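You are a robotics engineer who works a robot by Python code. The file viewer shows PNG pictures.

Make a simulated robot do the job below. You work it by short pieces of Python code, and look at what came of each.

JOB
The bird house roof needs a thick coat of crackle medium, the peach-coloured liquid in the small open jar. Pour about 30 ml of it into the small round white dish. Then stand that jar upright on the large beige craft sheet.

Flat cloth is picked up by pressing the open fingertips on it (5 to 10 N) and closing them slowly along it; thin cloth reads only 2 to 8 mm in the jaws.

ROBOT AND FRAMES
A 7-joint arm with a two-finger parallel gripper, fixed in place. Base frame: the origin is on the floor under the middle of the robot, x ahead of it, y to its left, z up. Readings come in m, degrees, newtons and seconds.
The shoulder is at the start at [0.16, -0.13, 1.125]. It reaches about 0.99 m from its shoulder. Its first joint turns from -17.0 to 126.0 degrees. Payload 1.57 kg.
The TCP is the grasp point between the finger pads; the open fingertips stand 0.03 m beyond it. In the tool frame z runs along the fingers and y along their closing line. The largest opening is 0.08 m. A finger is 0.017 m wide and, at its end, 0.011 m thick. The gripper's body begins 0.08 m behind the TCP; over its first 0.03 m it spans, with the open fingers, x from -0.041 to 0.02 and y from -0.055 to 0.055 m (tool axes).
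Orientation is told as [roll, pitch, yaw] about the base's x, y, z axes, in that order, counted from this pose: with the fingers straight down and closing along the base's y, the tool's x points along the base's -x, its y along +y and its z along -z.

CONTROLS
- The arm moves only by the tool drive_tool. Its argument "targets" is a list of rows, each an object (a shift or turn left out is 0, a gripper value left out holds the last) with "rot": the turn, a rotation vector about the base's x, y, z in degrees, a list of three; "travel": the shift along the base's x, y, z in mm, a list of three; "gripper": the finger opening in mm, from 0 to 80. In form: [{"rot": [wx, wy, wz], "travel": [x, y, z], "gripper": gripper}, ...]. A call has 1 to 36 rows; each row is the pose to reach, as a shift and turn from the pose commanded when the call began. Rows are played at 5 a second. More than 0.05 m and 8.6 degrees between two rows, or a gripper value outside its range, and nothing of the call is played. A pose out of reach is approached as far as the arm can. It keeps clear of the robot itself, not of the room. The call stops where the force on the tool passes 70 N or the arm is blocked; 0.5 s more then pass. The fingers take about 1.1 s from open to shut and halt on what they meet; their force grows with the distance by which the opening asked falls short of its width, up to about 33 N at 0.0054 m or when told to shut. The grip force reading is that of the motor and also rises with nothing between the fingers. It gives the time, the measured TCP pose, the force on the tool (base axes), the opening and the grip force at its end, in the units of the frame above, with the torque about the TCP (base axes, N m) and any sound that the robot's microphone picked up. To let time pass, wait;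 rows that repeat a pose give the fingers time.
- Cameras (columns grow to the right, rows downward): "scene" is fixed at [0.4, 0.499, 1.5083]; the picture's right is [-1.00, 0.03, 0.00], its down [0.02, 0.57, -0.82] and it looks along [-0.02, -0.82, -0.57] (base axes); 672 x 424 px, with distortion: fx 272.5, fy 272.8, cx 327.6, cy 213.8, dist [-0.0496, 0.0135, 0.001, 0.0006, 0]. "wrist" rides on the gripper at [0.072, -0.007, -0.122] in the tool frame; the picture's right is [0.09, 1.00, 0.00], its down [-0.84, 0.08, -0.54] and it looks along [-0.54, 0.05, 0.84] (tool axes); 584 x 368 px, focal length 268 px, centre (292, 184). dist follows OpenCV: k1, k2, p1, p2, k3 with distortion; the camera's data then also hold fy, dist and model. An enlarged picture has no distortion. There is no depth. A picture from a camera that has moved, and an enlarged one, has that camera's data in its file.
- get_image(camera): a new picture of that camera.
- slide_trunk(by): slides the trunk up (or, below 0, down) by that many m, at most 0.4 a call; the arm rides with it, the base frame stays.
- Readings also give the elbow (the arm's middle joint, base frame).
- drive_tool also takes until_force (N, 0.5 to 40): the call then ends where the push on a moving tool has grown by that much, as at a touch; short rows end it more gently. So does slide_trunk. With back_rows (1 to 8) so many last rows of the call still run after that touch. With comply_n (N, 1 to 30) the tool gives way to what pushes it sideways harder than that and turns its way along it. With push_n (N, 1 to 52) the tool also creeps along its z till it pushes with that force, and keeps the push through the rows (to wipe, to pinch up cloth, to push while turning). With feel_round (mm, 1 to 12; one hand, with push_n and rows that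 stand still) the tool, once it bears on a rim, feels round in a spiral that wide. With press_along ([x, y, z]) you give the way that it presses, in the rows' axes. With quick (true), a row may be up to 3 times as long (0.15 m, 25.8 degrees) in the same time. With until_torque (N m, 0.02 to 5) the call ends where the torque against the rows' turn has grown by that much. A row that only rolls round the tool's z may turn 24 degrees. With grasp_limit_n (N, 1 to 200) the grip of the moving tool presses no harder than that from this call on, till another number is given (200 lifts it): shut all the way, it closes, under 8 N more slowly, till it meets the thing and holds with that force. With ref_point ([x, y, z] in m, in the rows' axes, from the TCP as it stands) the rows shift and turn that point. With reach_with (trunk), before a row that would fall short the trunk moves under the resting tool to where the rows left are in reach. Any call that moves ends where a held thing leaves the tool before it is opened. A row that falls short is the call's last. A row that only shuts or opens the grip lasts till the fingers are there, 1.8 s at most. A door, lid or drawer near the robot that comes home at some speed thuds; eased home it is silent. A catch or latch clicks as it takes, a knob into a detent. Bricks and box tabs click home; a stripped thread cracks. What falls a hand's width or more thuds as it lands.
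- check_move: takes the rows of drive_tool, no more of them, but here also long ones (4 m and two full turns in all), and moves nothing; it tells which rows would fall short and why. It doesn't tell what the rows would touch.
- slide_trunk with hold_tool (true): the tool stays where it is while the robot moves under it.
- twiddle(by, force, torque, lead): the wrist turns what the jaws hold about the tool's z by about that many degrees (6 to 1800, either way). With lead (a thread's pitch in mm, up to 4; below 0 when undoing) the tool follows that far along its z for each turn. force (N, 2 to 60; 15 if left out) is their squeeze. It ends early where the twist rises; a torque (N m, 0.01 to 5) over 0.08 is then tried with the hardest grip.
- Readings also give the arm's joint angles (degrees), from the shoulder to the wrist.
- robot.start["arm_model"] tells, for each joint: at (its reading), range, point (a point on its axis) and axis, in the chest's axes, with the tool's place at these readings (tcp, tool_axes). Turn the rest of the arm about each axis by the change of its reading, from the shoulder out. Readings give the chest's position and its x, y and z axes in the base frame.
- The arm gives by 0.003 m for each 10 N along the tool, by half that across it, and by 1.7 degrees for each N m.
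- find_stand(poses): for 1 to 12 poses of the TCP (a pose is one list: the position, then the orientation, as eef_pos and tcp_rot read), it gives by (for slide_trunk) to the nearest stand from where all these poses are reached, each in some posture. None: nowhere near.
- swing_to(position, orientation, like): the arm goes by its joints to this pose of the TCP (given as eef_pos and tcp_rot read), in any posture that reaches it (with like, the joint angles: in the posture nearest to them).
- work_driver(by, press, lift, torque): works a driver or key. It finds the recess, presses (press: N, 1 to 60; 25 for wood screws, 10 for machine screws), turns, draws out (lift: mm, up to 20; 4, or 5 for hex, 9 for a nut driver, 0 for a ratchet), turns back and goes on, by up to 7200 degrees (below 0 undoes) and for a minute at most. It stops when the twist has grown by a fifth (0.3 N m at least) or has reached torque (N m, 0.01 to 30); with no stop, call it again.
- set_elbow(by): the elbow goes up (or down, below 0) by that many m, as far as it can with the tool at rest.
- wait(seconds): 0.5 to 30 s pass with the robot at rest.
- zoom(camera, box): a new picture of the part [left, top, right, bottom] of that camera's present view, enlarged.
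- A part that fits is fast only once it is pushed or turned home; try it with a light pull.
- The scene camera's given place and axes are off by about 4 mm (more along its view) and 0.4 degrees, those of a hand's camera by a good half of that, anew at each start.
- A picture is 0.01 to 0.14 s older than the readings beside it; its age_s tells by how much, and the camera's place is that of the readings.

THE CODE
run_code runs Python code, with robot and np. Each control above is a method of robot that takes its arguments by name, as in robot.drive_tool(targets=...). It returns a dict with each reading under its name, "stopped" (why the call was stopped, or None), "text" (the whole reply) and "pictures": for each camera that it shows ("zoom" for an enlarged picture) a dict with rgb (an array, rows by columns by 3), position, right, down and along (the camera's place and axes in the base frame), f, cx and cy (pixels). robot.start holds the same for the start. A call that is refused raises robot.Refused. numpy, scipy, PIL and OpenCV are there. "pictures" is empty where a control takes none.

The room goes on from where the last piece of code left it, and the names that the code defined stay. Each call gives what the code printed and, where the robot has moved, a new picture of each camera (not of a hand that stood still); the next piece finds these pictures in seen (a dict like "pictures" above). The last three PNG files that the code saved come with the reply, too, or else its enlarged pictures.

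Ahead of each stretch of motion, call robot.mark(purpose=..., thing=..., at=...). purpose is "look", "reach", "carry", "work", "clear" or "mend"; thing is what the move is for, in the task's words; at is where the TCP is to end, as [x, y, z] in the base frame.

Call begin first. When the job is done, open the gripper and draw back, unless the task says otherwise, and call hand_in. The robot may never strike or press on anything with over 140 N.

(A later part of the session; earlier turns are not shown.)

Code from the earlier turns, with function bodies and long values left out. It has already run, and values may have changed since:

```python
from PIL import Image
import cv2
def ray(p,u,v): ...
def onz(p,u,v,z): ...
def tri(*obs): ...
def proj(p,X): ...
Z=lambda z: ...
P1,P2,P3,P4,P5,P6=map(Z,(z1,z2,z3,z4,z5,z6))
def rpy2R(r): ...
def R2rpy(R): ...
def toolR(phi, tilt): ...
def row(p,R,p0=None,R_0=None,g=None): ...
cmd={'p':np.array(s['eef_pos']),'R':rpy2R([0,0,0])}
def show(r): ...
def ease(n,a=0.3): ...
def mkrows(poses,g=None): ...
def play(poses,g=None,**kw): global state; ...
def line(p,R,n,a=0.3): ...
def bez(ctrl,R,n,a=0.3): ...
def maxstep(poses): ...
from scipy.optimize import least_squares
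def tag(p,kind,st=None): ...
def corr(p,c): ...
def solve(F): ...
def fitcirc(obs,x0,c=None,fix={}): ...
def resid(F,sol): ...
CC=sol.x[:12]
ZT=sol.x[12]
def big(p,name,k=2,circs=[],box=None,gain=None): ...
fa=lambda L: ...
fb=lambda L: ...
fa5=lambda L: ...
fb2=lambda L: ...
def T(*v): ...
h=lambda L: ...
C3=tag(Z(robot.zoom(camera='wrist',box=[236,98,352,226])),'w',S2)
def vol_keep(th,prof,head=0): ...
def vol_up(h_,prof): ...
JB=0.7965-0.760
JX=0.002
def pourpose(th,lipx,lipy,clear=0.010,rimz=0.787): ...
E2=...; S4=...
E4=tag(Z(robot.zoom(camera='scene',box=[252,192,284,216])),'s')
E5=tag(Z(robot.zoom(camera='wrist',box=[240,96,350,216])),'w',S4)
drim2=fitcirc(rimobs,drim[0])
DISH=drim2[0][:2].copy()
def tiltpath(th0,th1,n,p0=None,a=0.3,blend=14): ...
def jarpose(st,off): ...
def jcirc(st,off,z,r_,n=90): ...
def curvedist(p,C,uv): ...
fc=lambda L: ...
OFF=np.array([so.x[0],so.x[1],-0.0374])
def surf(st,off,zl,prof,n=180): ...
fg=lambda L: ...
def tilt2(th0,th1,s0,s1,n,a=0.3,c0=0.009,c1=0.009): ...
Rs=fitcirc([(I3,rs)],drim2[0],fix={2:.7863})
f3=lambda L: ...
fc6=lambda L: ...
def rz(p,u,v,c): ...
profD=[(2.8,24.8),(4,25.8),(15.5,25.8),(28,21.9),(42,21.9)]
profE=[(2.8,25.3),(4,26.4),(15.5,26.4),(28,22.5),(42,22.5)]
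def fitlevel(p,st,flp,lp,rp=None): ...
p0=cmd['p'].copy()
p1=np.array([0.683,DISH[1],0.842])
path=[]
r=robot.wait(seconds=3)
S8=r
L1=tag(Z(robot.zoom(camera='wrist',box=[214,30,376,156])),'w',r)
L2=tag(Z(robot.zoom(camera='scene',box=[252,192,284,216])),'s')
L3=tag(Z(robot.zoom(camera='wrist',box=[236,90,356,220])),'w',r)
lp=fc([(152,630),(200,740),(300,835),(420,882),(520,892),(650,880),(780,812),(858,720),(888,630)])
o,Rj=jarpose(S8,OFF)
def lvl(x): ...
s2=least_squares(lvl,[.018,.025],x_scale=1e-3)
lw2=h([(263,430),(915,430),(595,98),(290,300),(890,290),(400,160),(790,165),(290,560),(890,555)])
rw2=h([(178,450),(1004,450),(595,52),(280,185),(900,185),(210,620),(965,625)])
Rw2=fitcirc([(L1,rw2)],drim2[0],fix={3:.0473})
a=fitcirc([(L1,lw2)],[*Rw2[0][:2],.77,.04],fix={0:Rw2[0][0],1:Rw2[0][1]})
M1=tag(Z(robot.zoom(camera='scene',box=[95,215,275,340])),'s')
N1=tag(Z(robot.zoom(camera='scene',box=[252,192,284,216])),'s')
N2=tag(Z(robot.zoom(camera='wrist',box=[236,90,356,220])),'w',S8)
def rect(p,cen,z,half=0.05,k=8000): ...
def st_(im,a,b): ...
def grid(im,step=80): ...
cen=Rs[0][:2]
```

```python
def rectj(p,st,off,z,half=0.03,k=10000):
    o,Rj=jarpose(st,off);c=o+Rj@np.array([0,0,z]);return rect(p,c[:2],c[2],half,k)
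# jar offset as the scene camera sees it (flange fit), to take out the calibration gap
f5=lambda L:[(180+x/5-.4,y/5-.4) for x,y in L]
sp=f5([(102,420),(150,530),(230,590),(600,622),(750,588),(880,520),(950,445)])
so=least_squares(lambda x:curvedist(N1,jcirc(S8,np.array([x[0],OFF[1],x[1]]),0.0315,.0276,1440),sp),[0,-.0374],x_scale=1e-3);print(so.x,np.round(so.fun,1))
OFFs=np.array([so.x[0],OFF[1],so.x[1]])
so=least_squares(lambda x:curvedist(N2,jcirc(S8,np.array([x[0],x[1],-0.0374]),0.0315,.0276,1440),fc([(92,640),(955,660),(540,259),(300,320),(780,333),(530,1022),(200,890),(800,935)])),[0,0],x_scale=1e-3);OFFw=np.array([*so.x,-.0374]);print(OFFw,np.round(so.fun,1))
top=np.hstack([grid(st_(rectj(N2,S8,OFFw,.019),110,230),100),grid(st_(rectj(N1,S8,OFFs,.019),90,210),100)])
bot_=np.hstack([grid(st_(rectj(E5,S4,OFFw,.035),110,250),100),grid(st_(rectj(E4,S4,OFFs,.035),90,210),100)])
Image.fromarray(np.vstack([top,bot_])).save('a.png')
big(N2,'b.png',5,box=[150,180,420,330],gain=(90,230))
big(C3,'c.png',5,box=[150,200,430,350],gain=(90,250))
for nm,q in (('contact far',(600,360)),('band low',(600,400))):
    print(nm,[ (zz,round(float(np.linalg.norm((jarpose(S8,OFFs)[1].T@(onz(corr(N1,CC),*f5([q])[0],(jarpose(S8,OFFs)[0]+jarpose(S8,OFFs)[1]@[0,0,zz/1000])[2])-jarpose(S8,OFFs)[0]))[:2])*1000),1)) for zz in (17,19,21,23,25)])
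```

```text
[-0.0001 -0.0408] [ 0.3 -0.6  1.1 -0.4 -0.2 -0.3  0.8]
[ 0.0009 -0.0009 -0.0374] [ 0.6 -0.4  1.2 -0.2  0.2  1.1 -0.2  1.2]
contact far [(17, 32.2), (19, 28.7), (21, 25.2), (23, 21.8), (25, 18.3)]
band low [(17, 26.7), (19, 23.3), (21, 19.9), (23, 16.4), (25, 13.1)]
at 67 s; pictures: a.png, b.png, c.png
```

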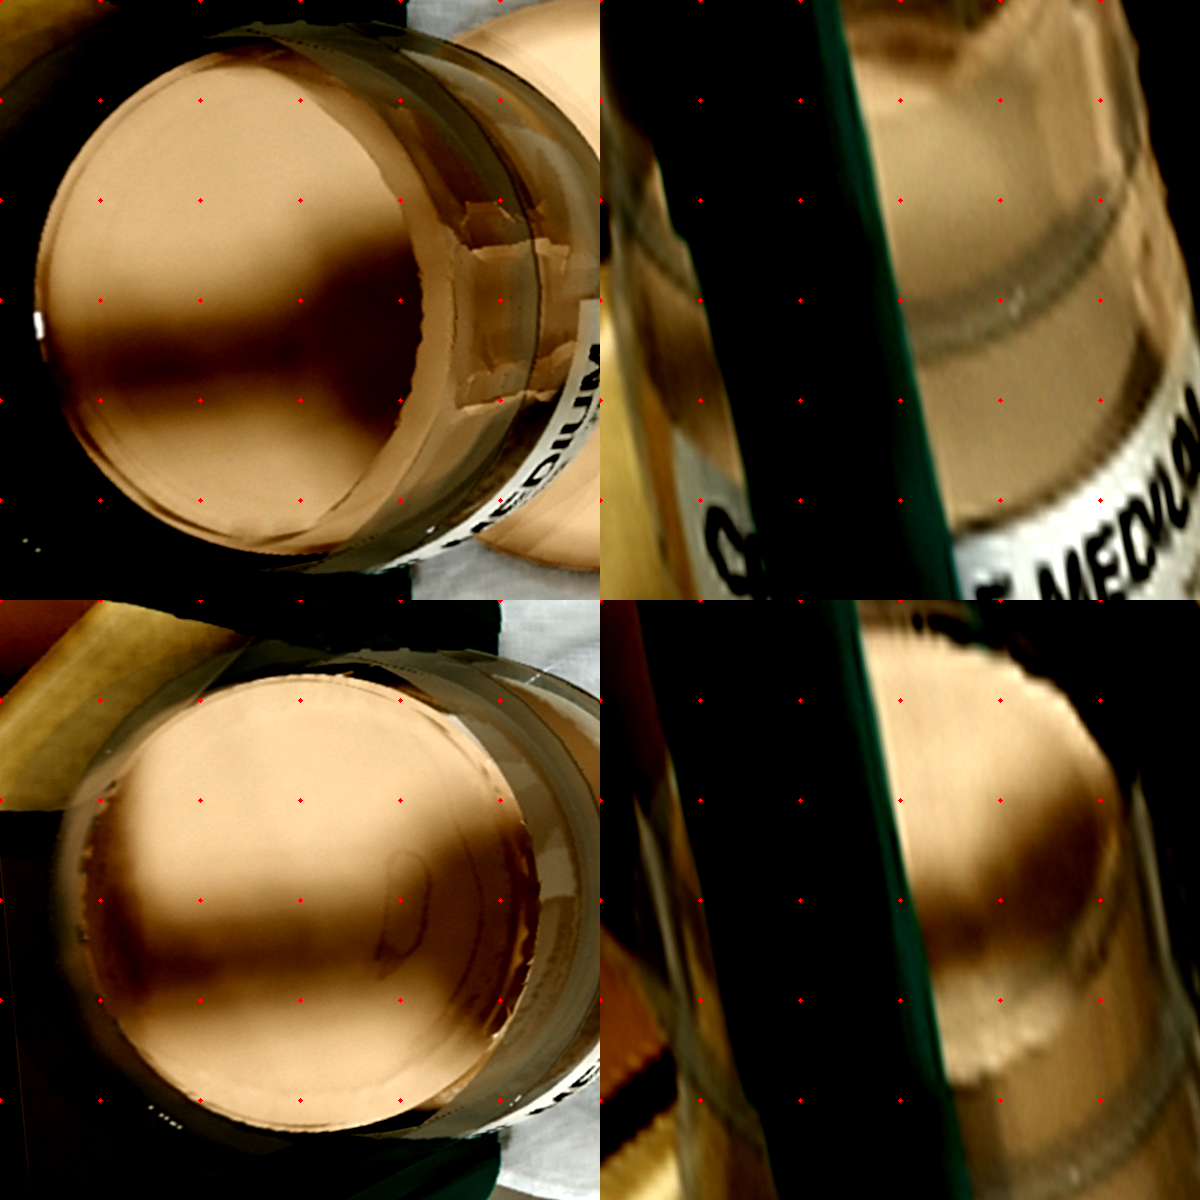

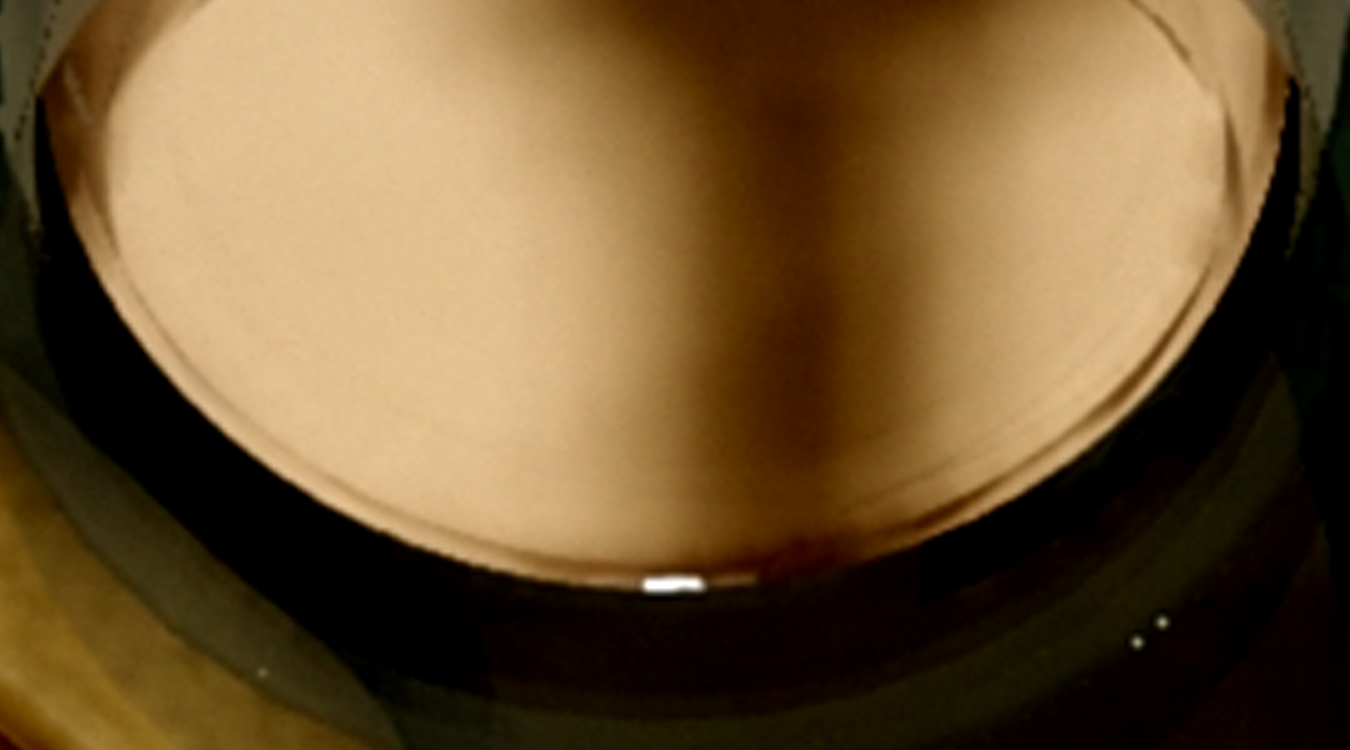

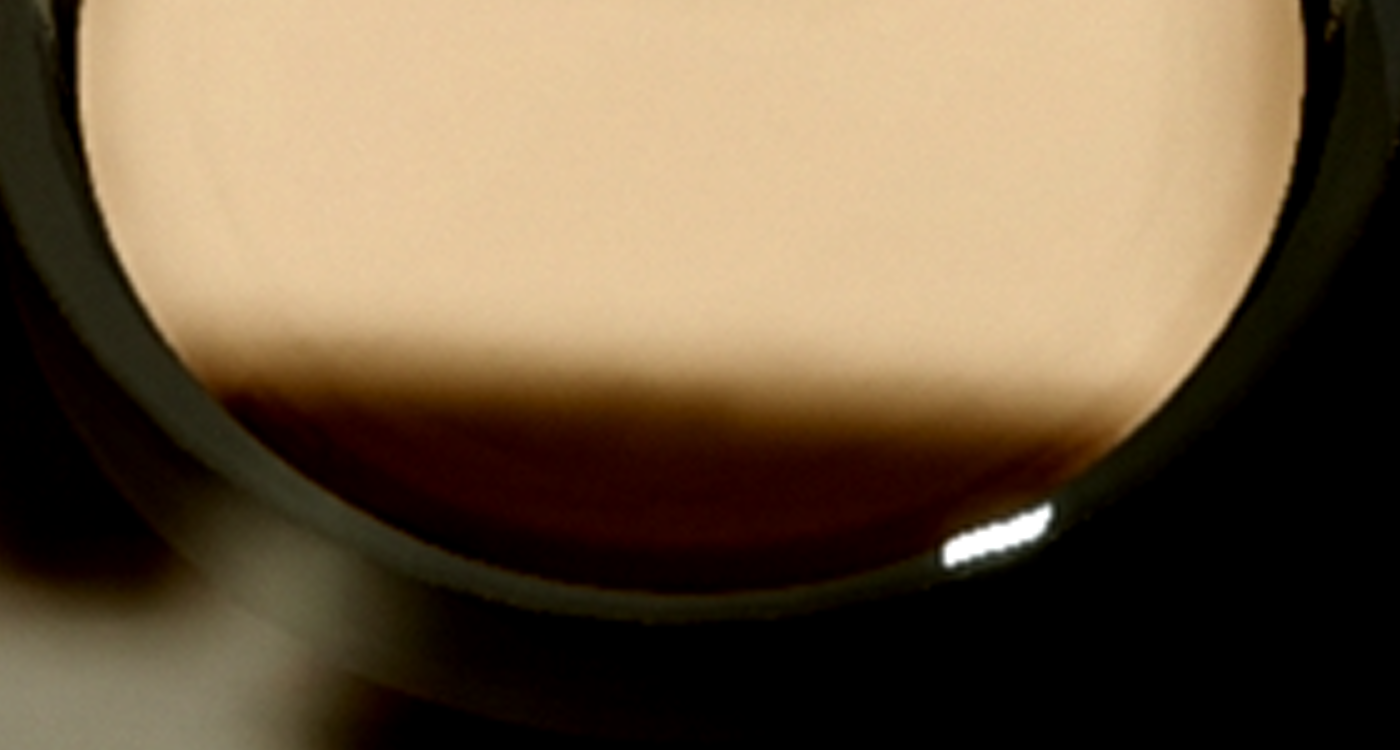

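```python
o,Rj=jarpose(S8,OFFw);s2=least_squares(lvl,[.018,.025],x_scale=1e-3);print('level now',s2.x,np.round(s2.fun,1))
Mc=corr(M1,CC)
SH=[onz(Mc,*q,ZT) for q in((560,146),(231,405),(77,263))];print('sheet',SH)
for nm,q in dict(strip1=(310,190),strip2=(205,272),house=(274,178),house2=(181,251),empty=(416,104),spot=(420,185)).items(): print(nm,onz(Mc,*q,ZT))
e1=(SH[1]-SH[0]);L1_=np.linalg.norm(e1);e1/=L1_;e2=(SH[2]-SH[1]);L2_=np.linalg.norm(e2);e2/=L2_
SP=SH[0]+e1*0.13+e2*0.095;print(L1_,L2_,SP,proj(Mc,SP))
PL=np.array([SP[0],SP[1],0.802])
path=bez([[0.675,-0.66,0.90],[0.64,-0.48,0.89],[PL[0],PL[1],0.92],[PL[0],PL[1],0.86],PL],toolR(180,0),25,0.3)
P=np.array([cmd['p']]+[p for p,_ in path]);print(P[::2],np.abs(np.diff(P,2,axis=0)).max(0)/0.04,maxstep(path))
print(robot.check_move(targets=mkrows(path))['text'])
Q=Z(robot.zoom(camera='scene',box=[252,192,284,216]))
```

```text
level now [0.021  0.0255] [ 0.9  0.8  0.7 -0.6 -1.5  0.7  0.7 -0.  -1.8]
sheet [array([ 0.6924, -0.288 ,  0.7592]), array([0.9187, 0.0382, 0.7592]), array([ 1.1629, -0.1273,  0.7592])]
strip1 [ 0.9637 -0.2246  0.7592]
strip2 [ 1.0219 -0.1115  0.7592]
house [ 1.014  -0.2449  0.7592]
house2 [ 1.0623 -0.1401  0.7592]
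empty [ 0.8936 -0.3712  0.7592]
spot [ 0.8402 -0.2285  0.7592]
0.3970278392715651 0.2949505235037462 [ 0.8451 -0.2345  0.7592] [[417.4719 181.2758]]
[[ 0.683  -0.6607  0.842 ]
 [ 0.6825 -0.6604  0.8454]
 [ 0.6792 -0.6486  0.862 ]
 [ 0.6794 -0.607   0.8779]
 [ 0.6895 -0.5497  0.887 ]
 [ 0.7067 -0.4921  0.8915]
 [ 0.7286 -0.4358  0.8929]
 [ 0.7543 -0.3812  0.8915]
 [ 0.783  -0.3284  0.8861]
 [ 0.8139 -0.2784  0.8731]
 [ 0.8394 -0.242   0.8443]
 [ 0.845  -0.2346  0.8129]
 [ 0.8451 -0.2345  0.8024]] [0.1529 0.2195 0.1453] 0.030186188524810424
every row is in reach
at 67 s; pictures: scene, wrist, 096_zoom.png
```

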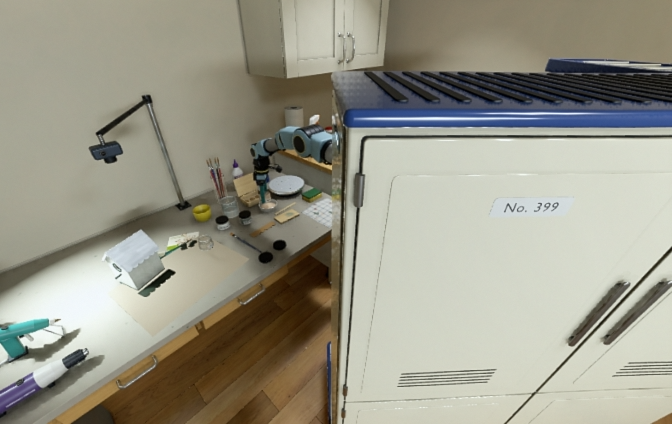

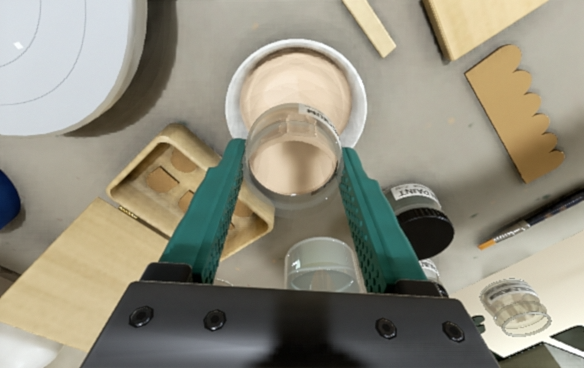

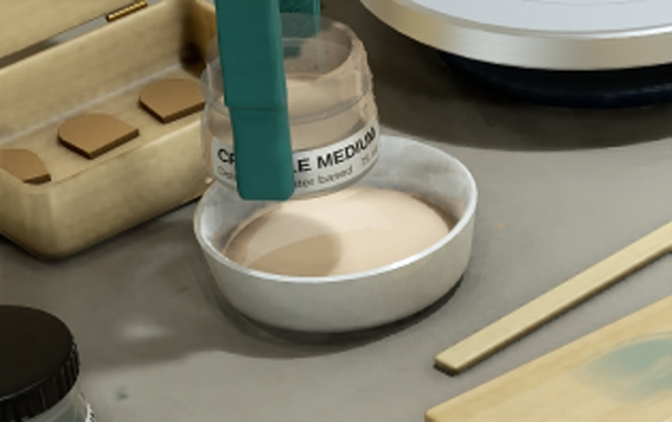

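```python
robot.mark(purpose='carry',thing='jar of crackle medium to the large beige craft sheet',at=[float(PL[0]),float(PL[1]),0.7965])
r=play(path)
p0=cmd['p'].copy()
r=play([(p0-[0,0,0.0012*(i+1)],cmd['R']) for i in range(8)],until_force=2.5)
S9=r
O1=tag(Z(robot.zoom(camera='scene',box=[190,235,250,285])),'s')
O2=tag(Z(robot.zoom(camera='wrist',box=[180,70,410,240])),'w',r)
```

```text
{'stopped': None, 'time': 72.6, 'eef_pos': [0.8457, -0.234, 0.8024], 'tcp_rot': [0.1, -0.1, 0.0], 'contact_force': [-0.2, -0.3, -1.3], 'wrist_torque': [-0.01, 0.01, -0.01], 'opening': 0.054, 'grasp_force': 18.4, 'joint angles': [7.5, 69.9, -2.5, 59.7, 3.2, 50.2, -10.3]}
{"joints allow a turn about the tool's z of": [210.0, -190.0]}
{'stopped': "stopped in row 5: the force on the tool changed by as much as was asked; the commanded pose now lies on the row's line, as far along as the tool got", 'time': 74.1, 'eef_pos': [0.8455, -0.235, 0.799], 'tcp_rot': [0.0, -0.1, 0.0], 'contact_force': [0.5, -0.5, 0.7], 'wrist_torque': [0.0, -0.01, 0.01], 'opening': 0.054, 'grasp_force': 18.6, 'joint angles': [7.6, 70.3, -2.5, 59.4, 3.2, 50.1, -10.4]}
{"joints allow a turn about the tool's z of": [210.0, -190.0], 'stopped in row 5': "the force on the tool changed by as much as was asked; the commanded pose now lies on the row's line, as far along as the tool got"}
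at 74 s; pictures: scene, wrist, 100_zoom.png, 101_zoom.png
```

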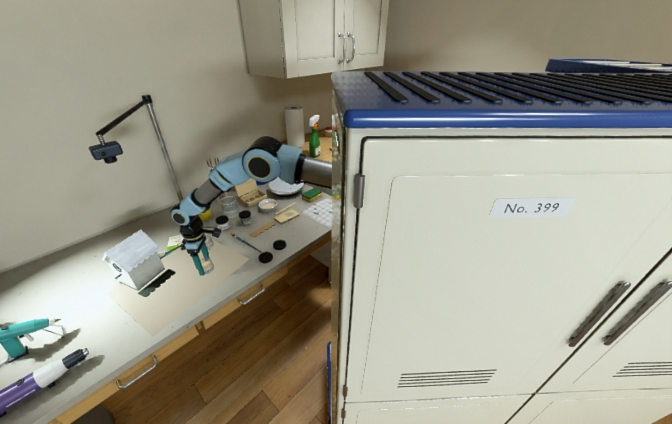

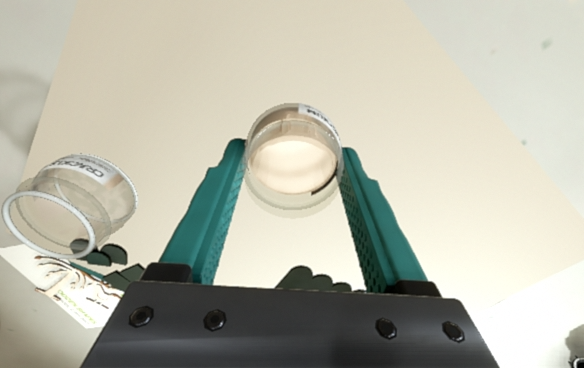

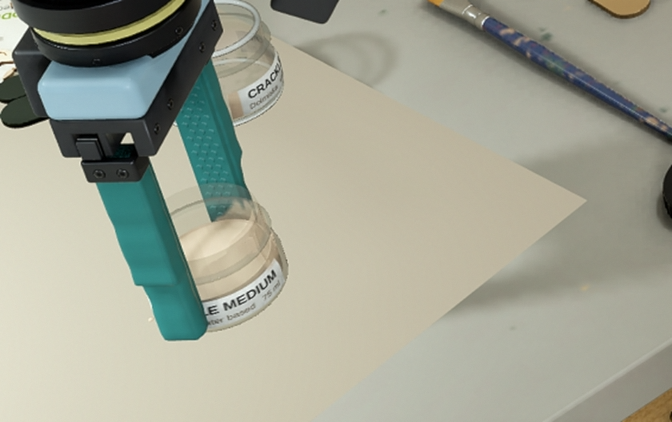

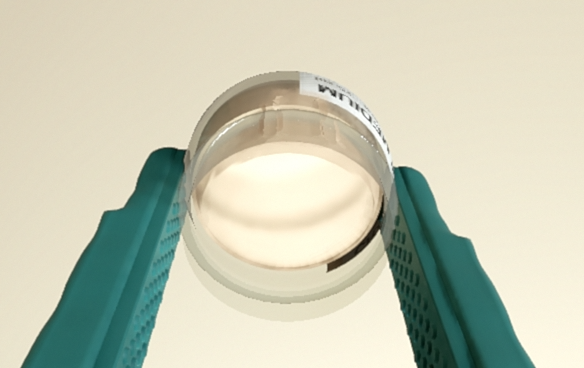

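```python
r=robot.wait(seconds=1.5);show(r)
O3=tag(Z(robot.zoom(camera='scene',box=[196,256,222,280])),'s')
```

```text
{'stopped': None, 'time': 76.0, 'eef_pos': [0.8455, -0.235, 0.799], 'tcp_rot': [0.0, -0.1, 0.0], 'contact_force': [0.1, -0.2, 0.8], 'wrist_torque': [-0.01, -0.02, -0.02], 'opening': 0.054, 'grasp_force': 18.4, 'joint angles': [7.5, 70.3, -2.5, 59.4, 3.2, 50.1, -10.4]}
{'mean force': [-0.28, 0.07, 0.31]}
at 76 s; pictures: scene, wrist, 104_zoom.png
```

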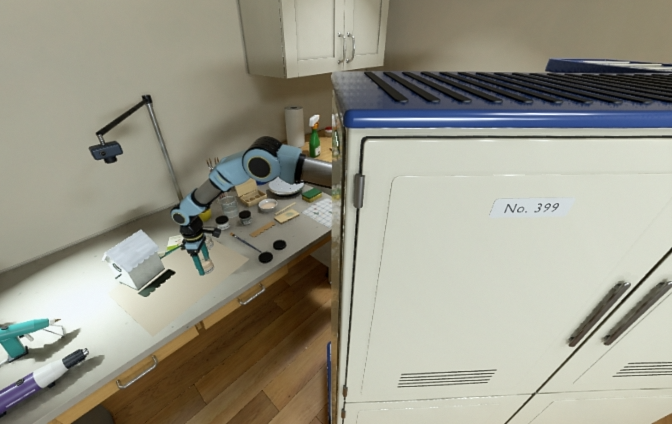

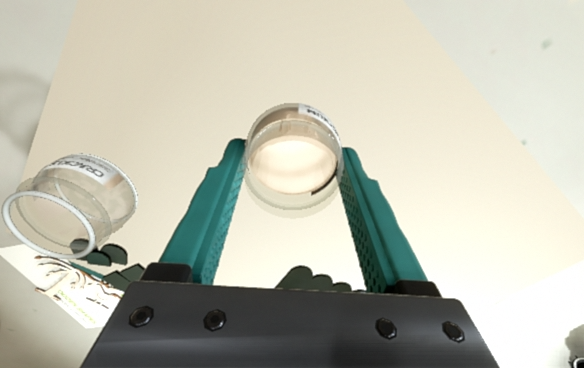

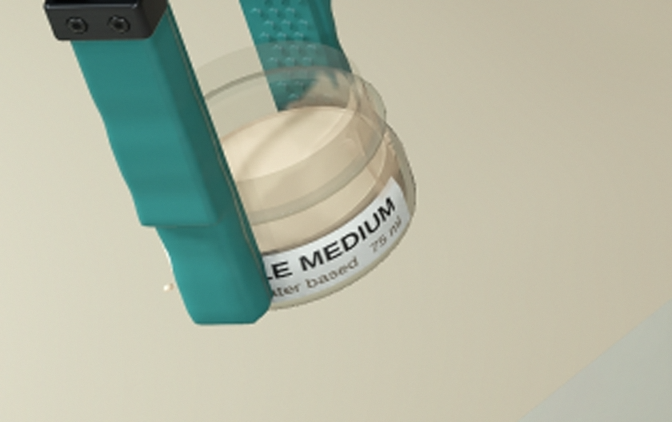

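```python
p0=cmd['p'].copy();END=np.array([0.77,-0.20,0.98])
up=bez([p0+[0,0,0.07],p0+[0,0,0.13],END],cmd['R'],11,0.35)
path=[(p0,cmd['R'])]*2+up
robot.mark(purpose='clear',thing='jar of crackle medium on the craft sheet',at=END.tolist())
r=play(path,[66,78]+[80]*len(up))
Z(robot.zoom(camera='scene',box=[170,225,260,295]))
Z(robot.zoom(camera='scene',box=[225,170,333,262]))
U3=tag(Z(robot.zoom(camera='scene',box=[252,192,284,216])),'s')
```

```text
{'stopped': None, 'time': 79.3, 'eef_pos': [0.7702, -0.2, 0.98], 'tcp_rot': [0.0, 0.0, 0.1], 'contact_force': [0.0, 0.9, 0.0], 'wrist_torque': [0.03, -0.03, -0.01], 'opening': 0.0781, 'grasp_force': 0.1, 'joint angles': [4.9, 43.4, -2.5, 83.8, 2.2, 52.7, -8.0]}
{"joints allow a turn about the tool's z of": [200.0, -200.0]}
at 79 s; pictures: scene, wrist, 107_zoom.png, 108_zoom.png, 109_zoom.png
```

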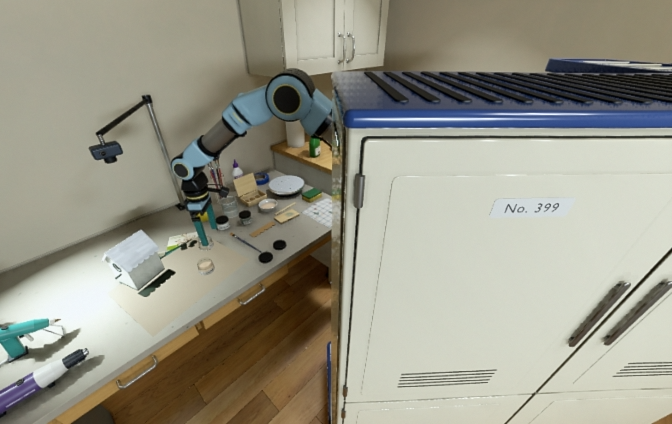

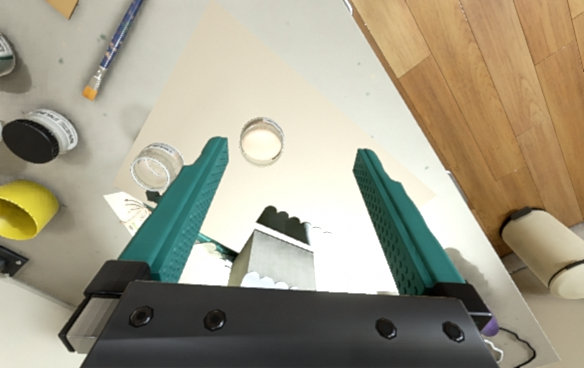

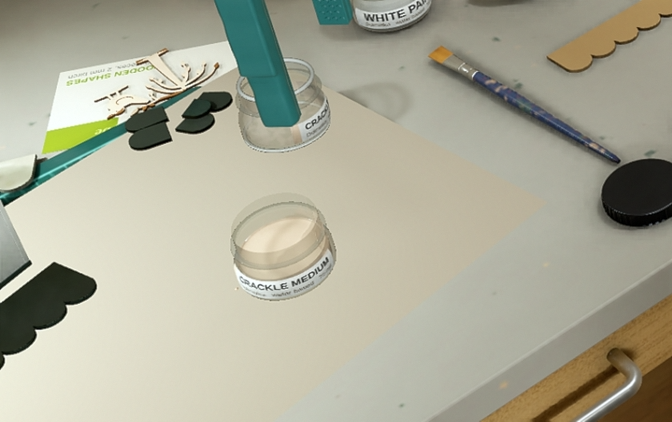

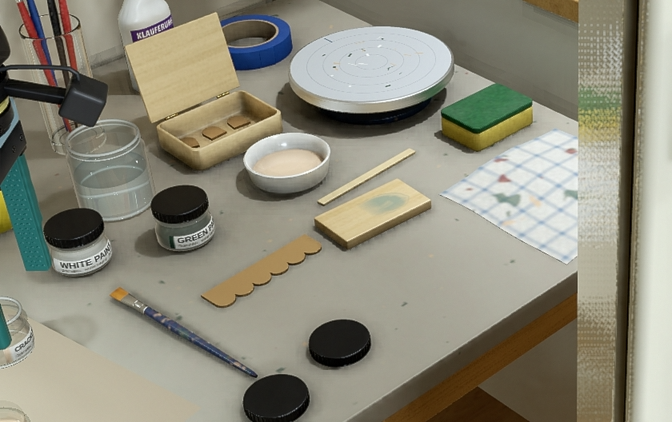

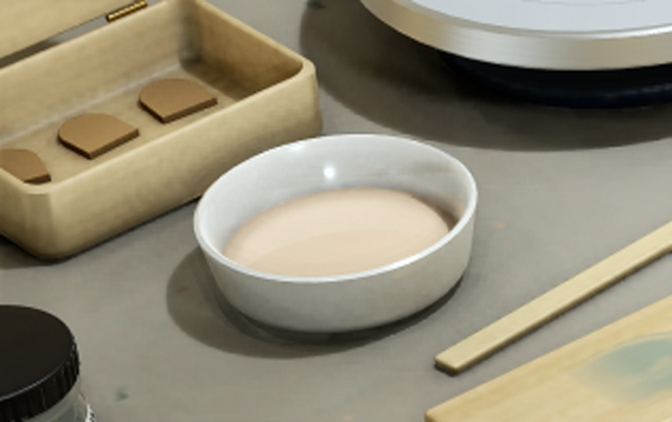

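Request:
hand_in()

```text
Handed in.
```

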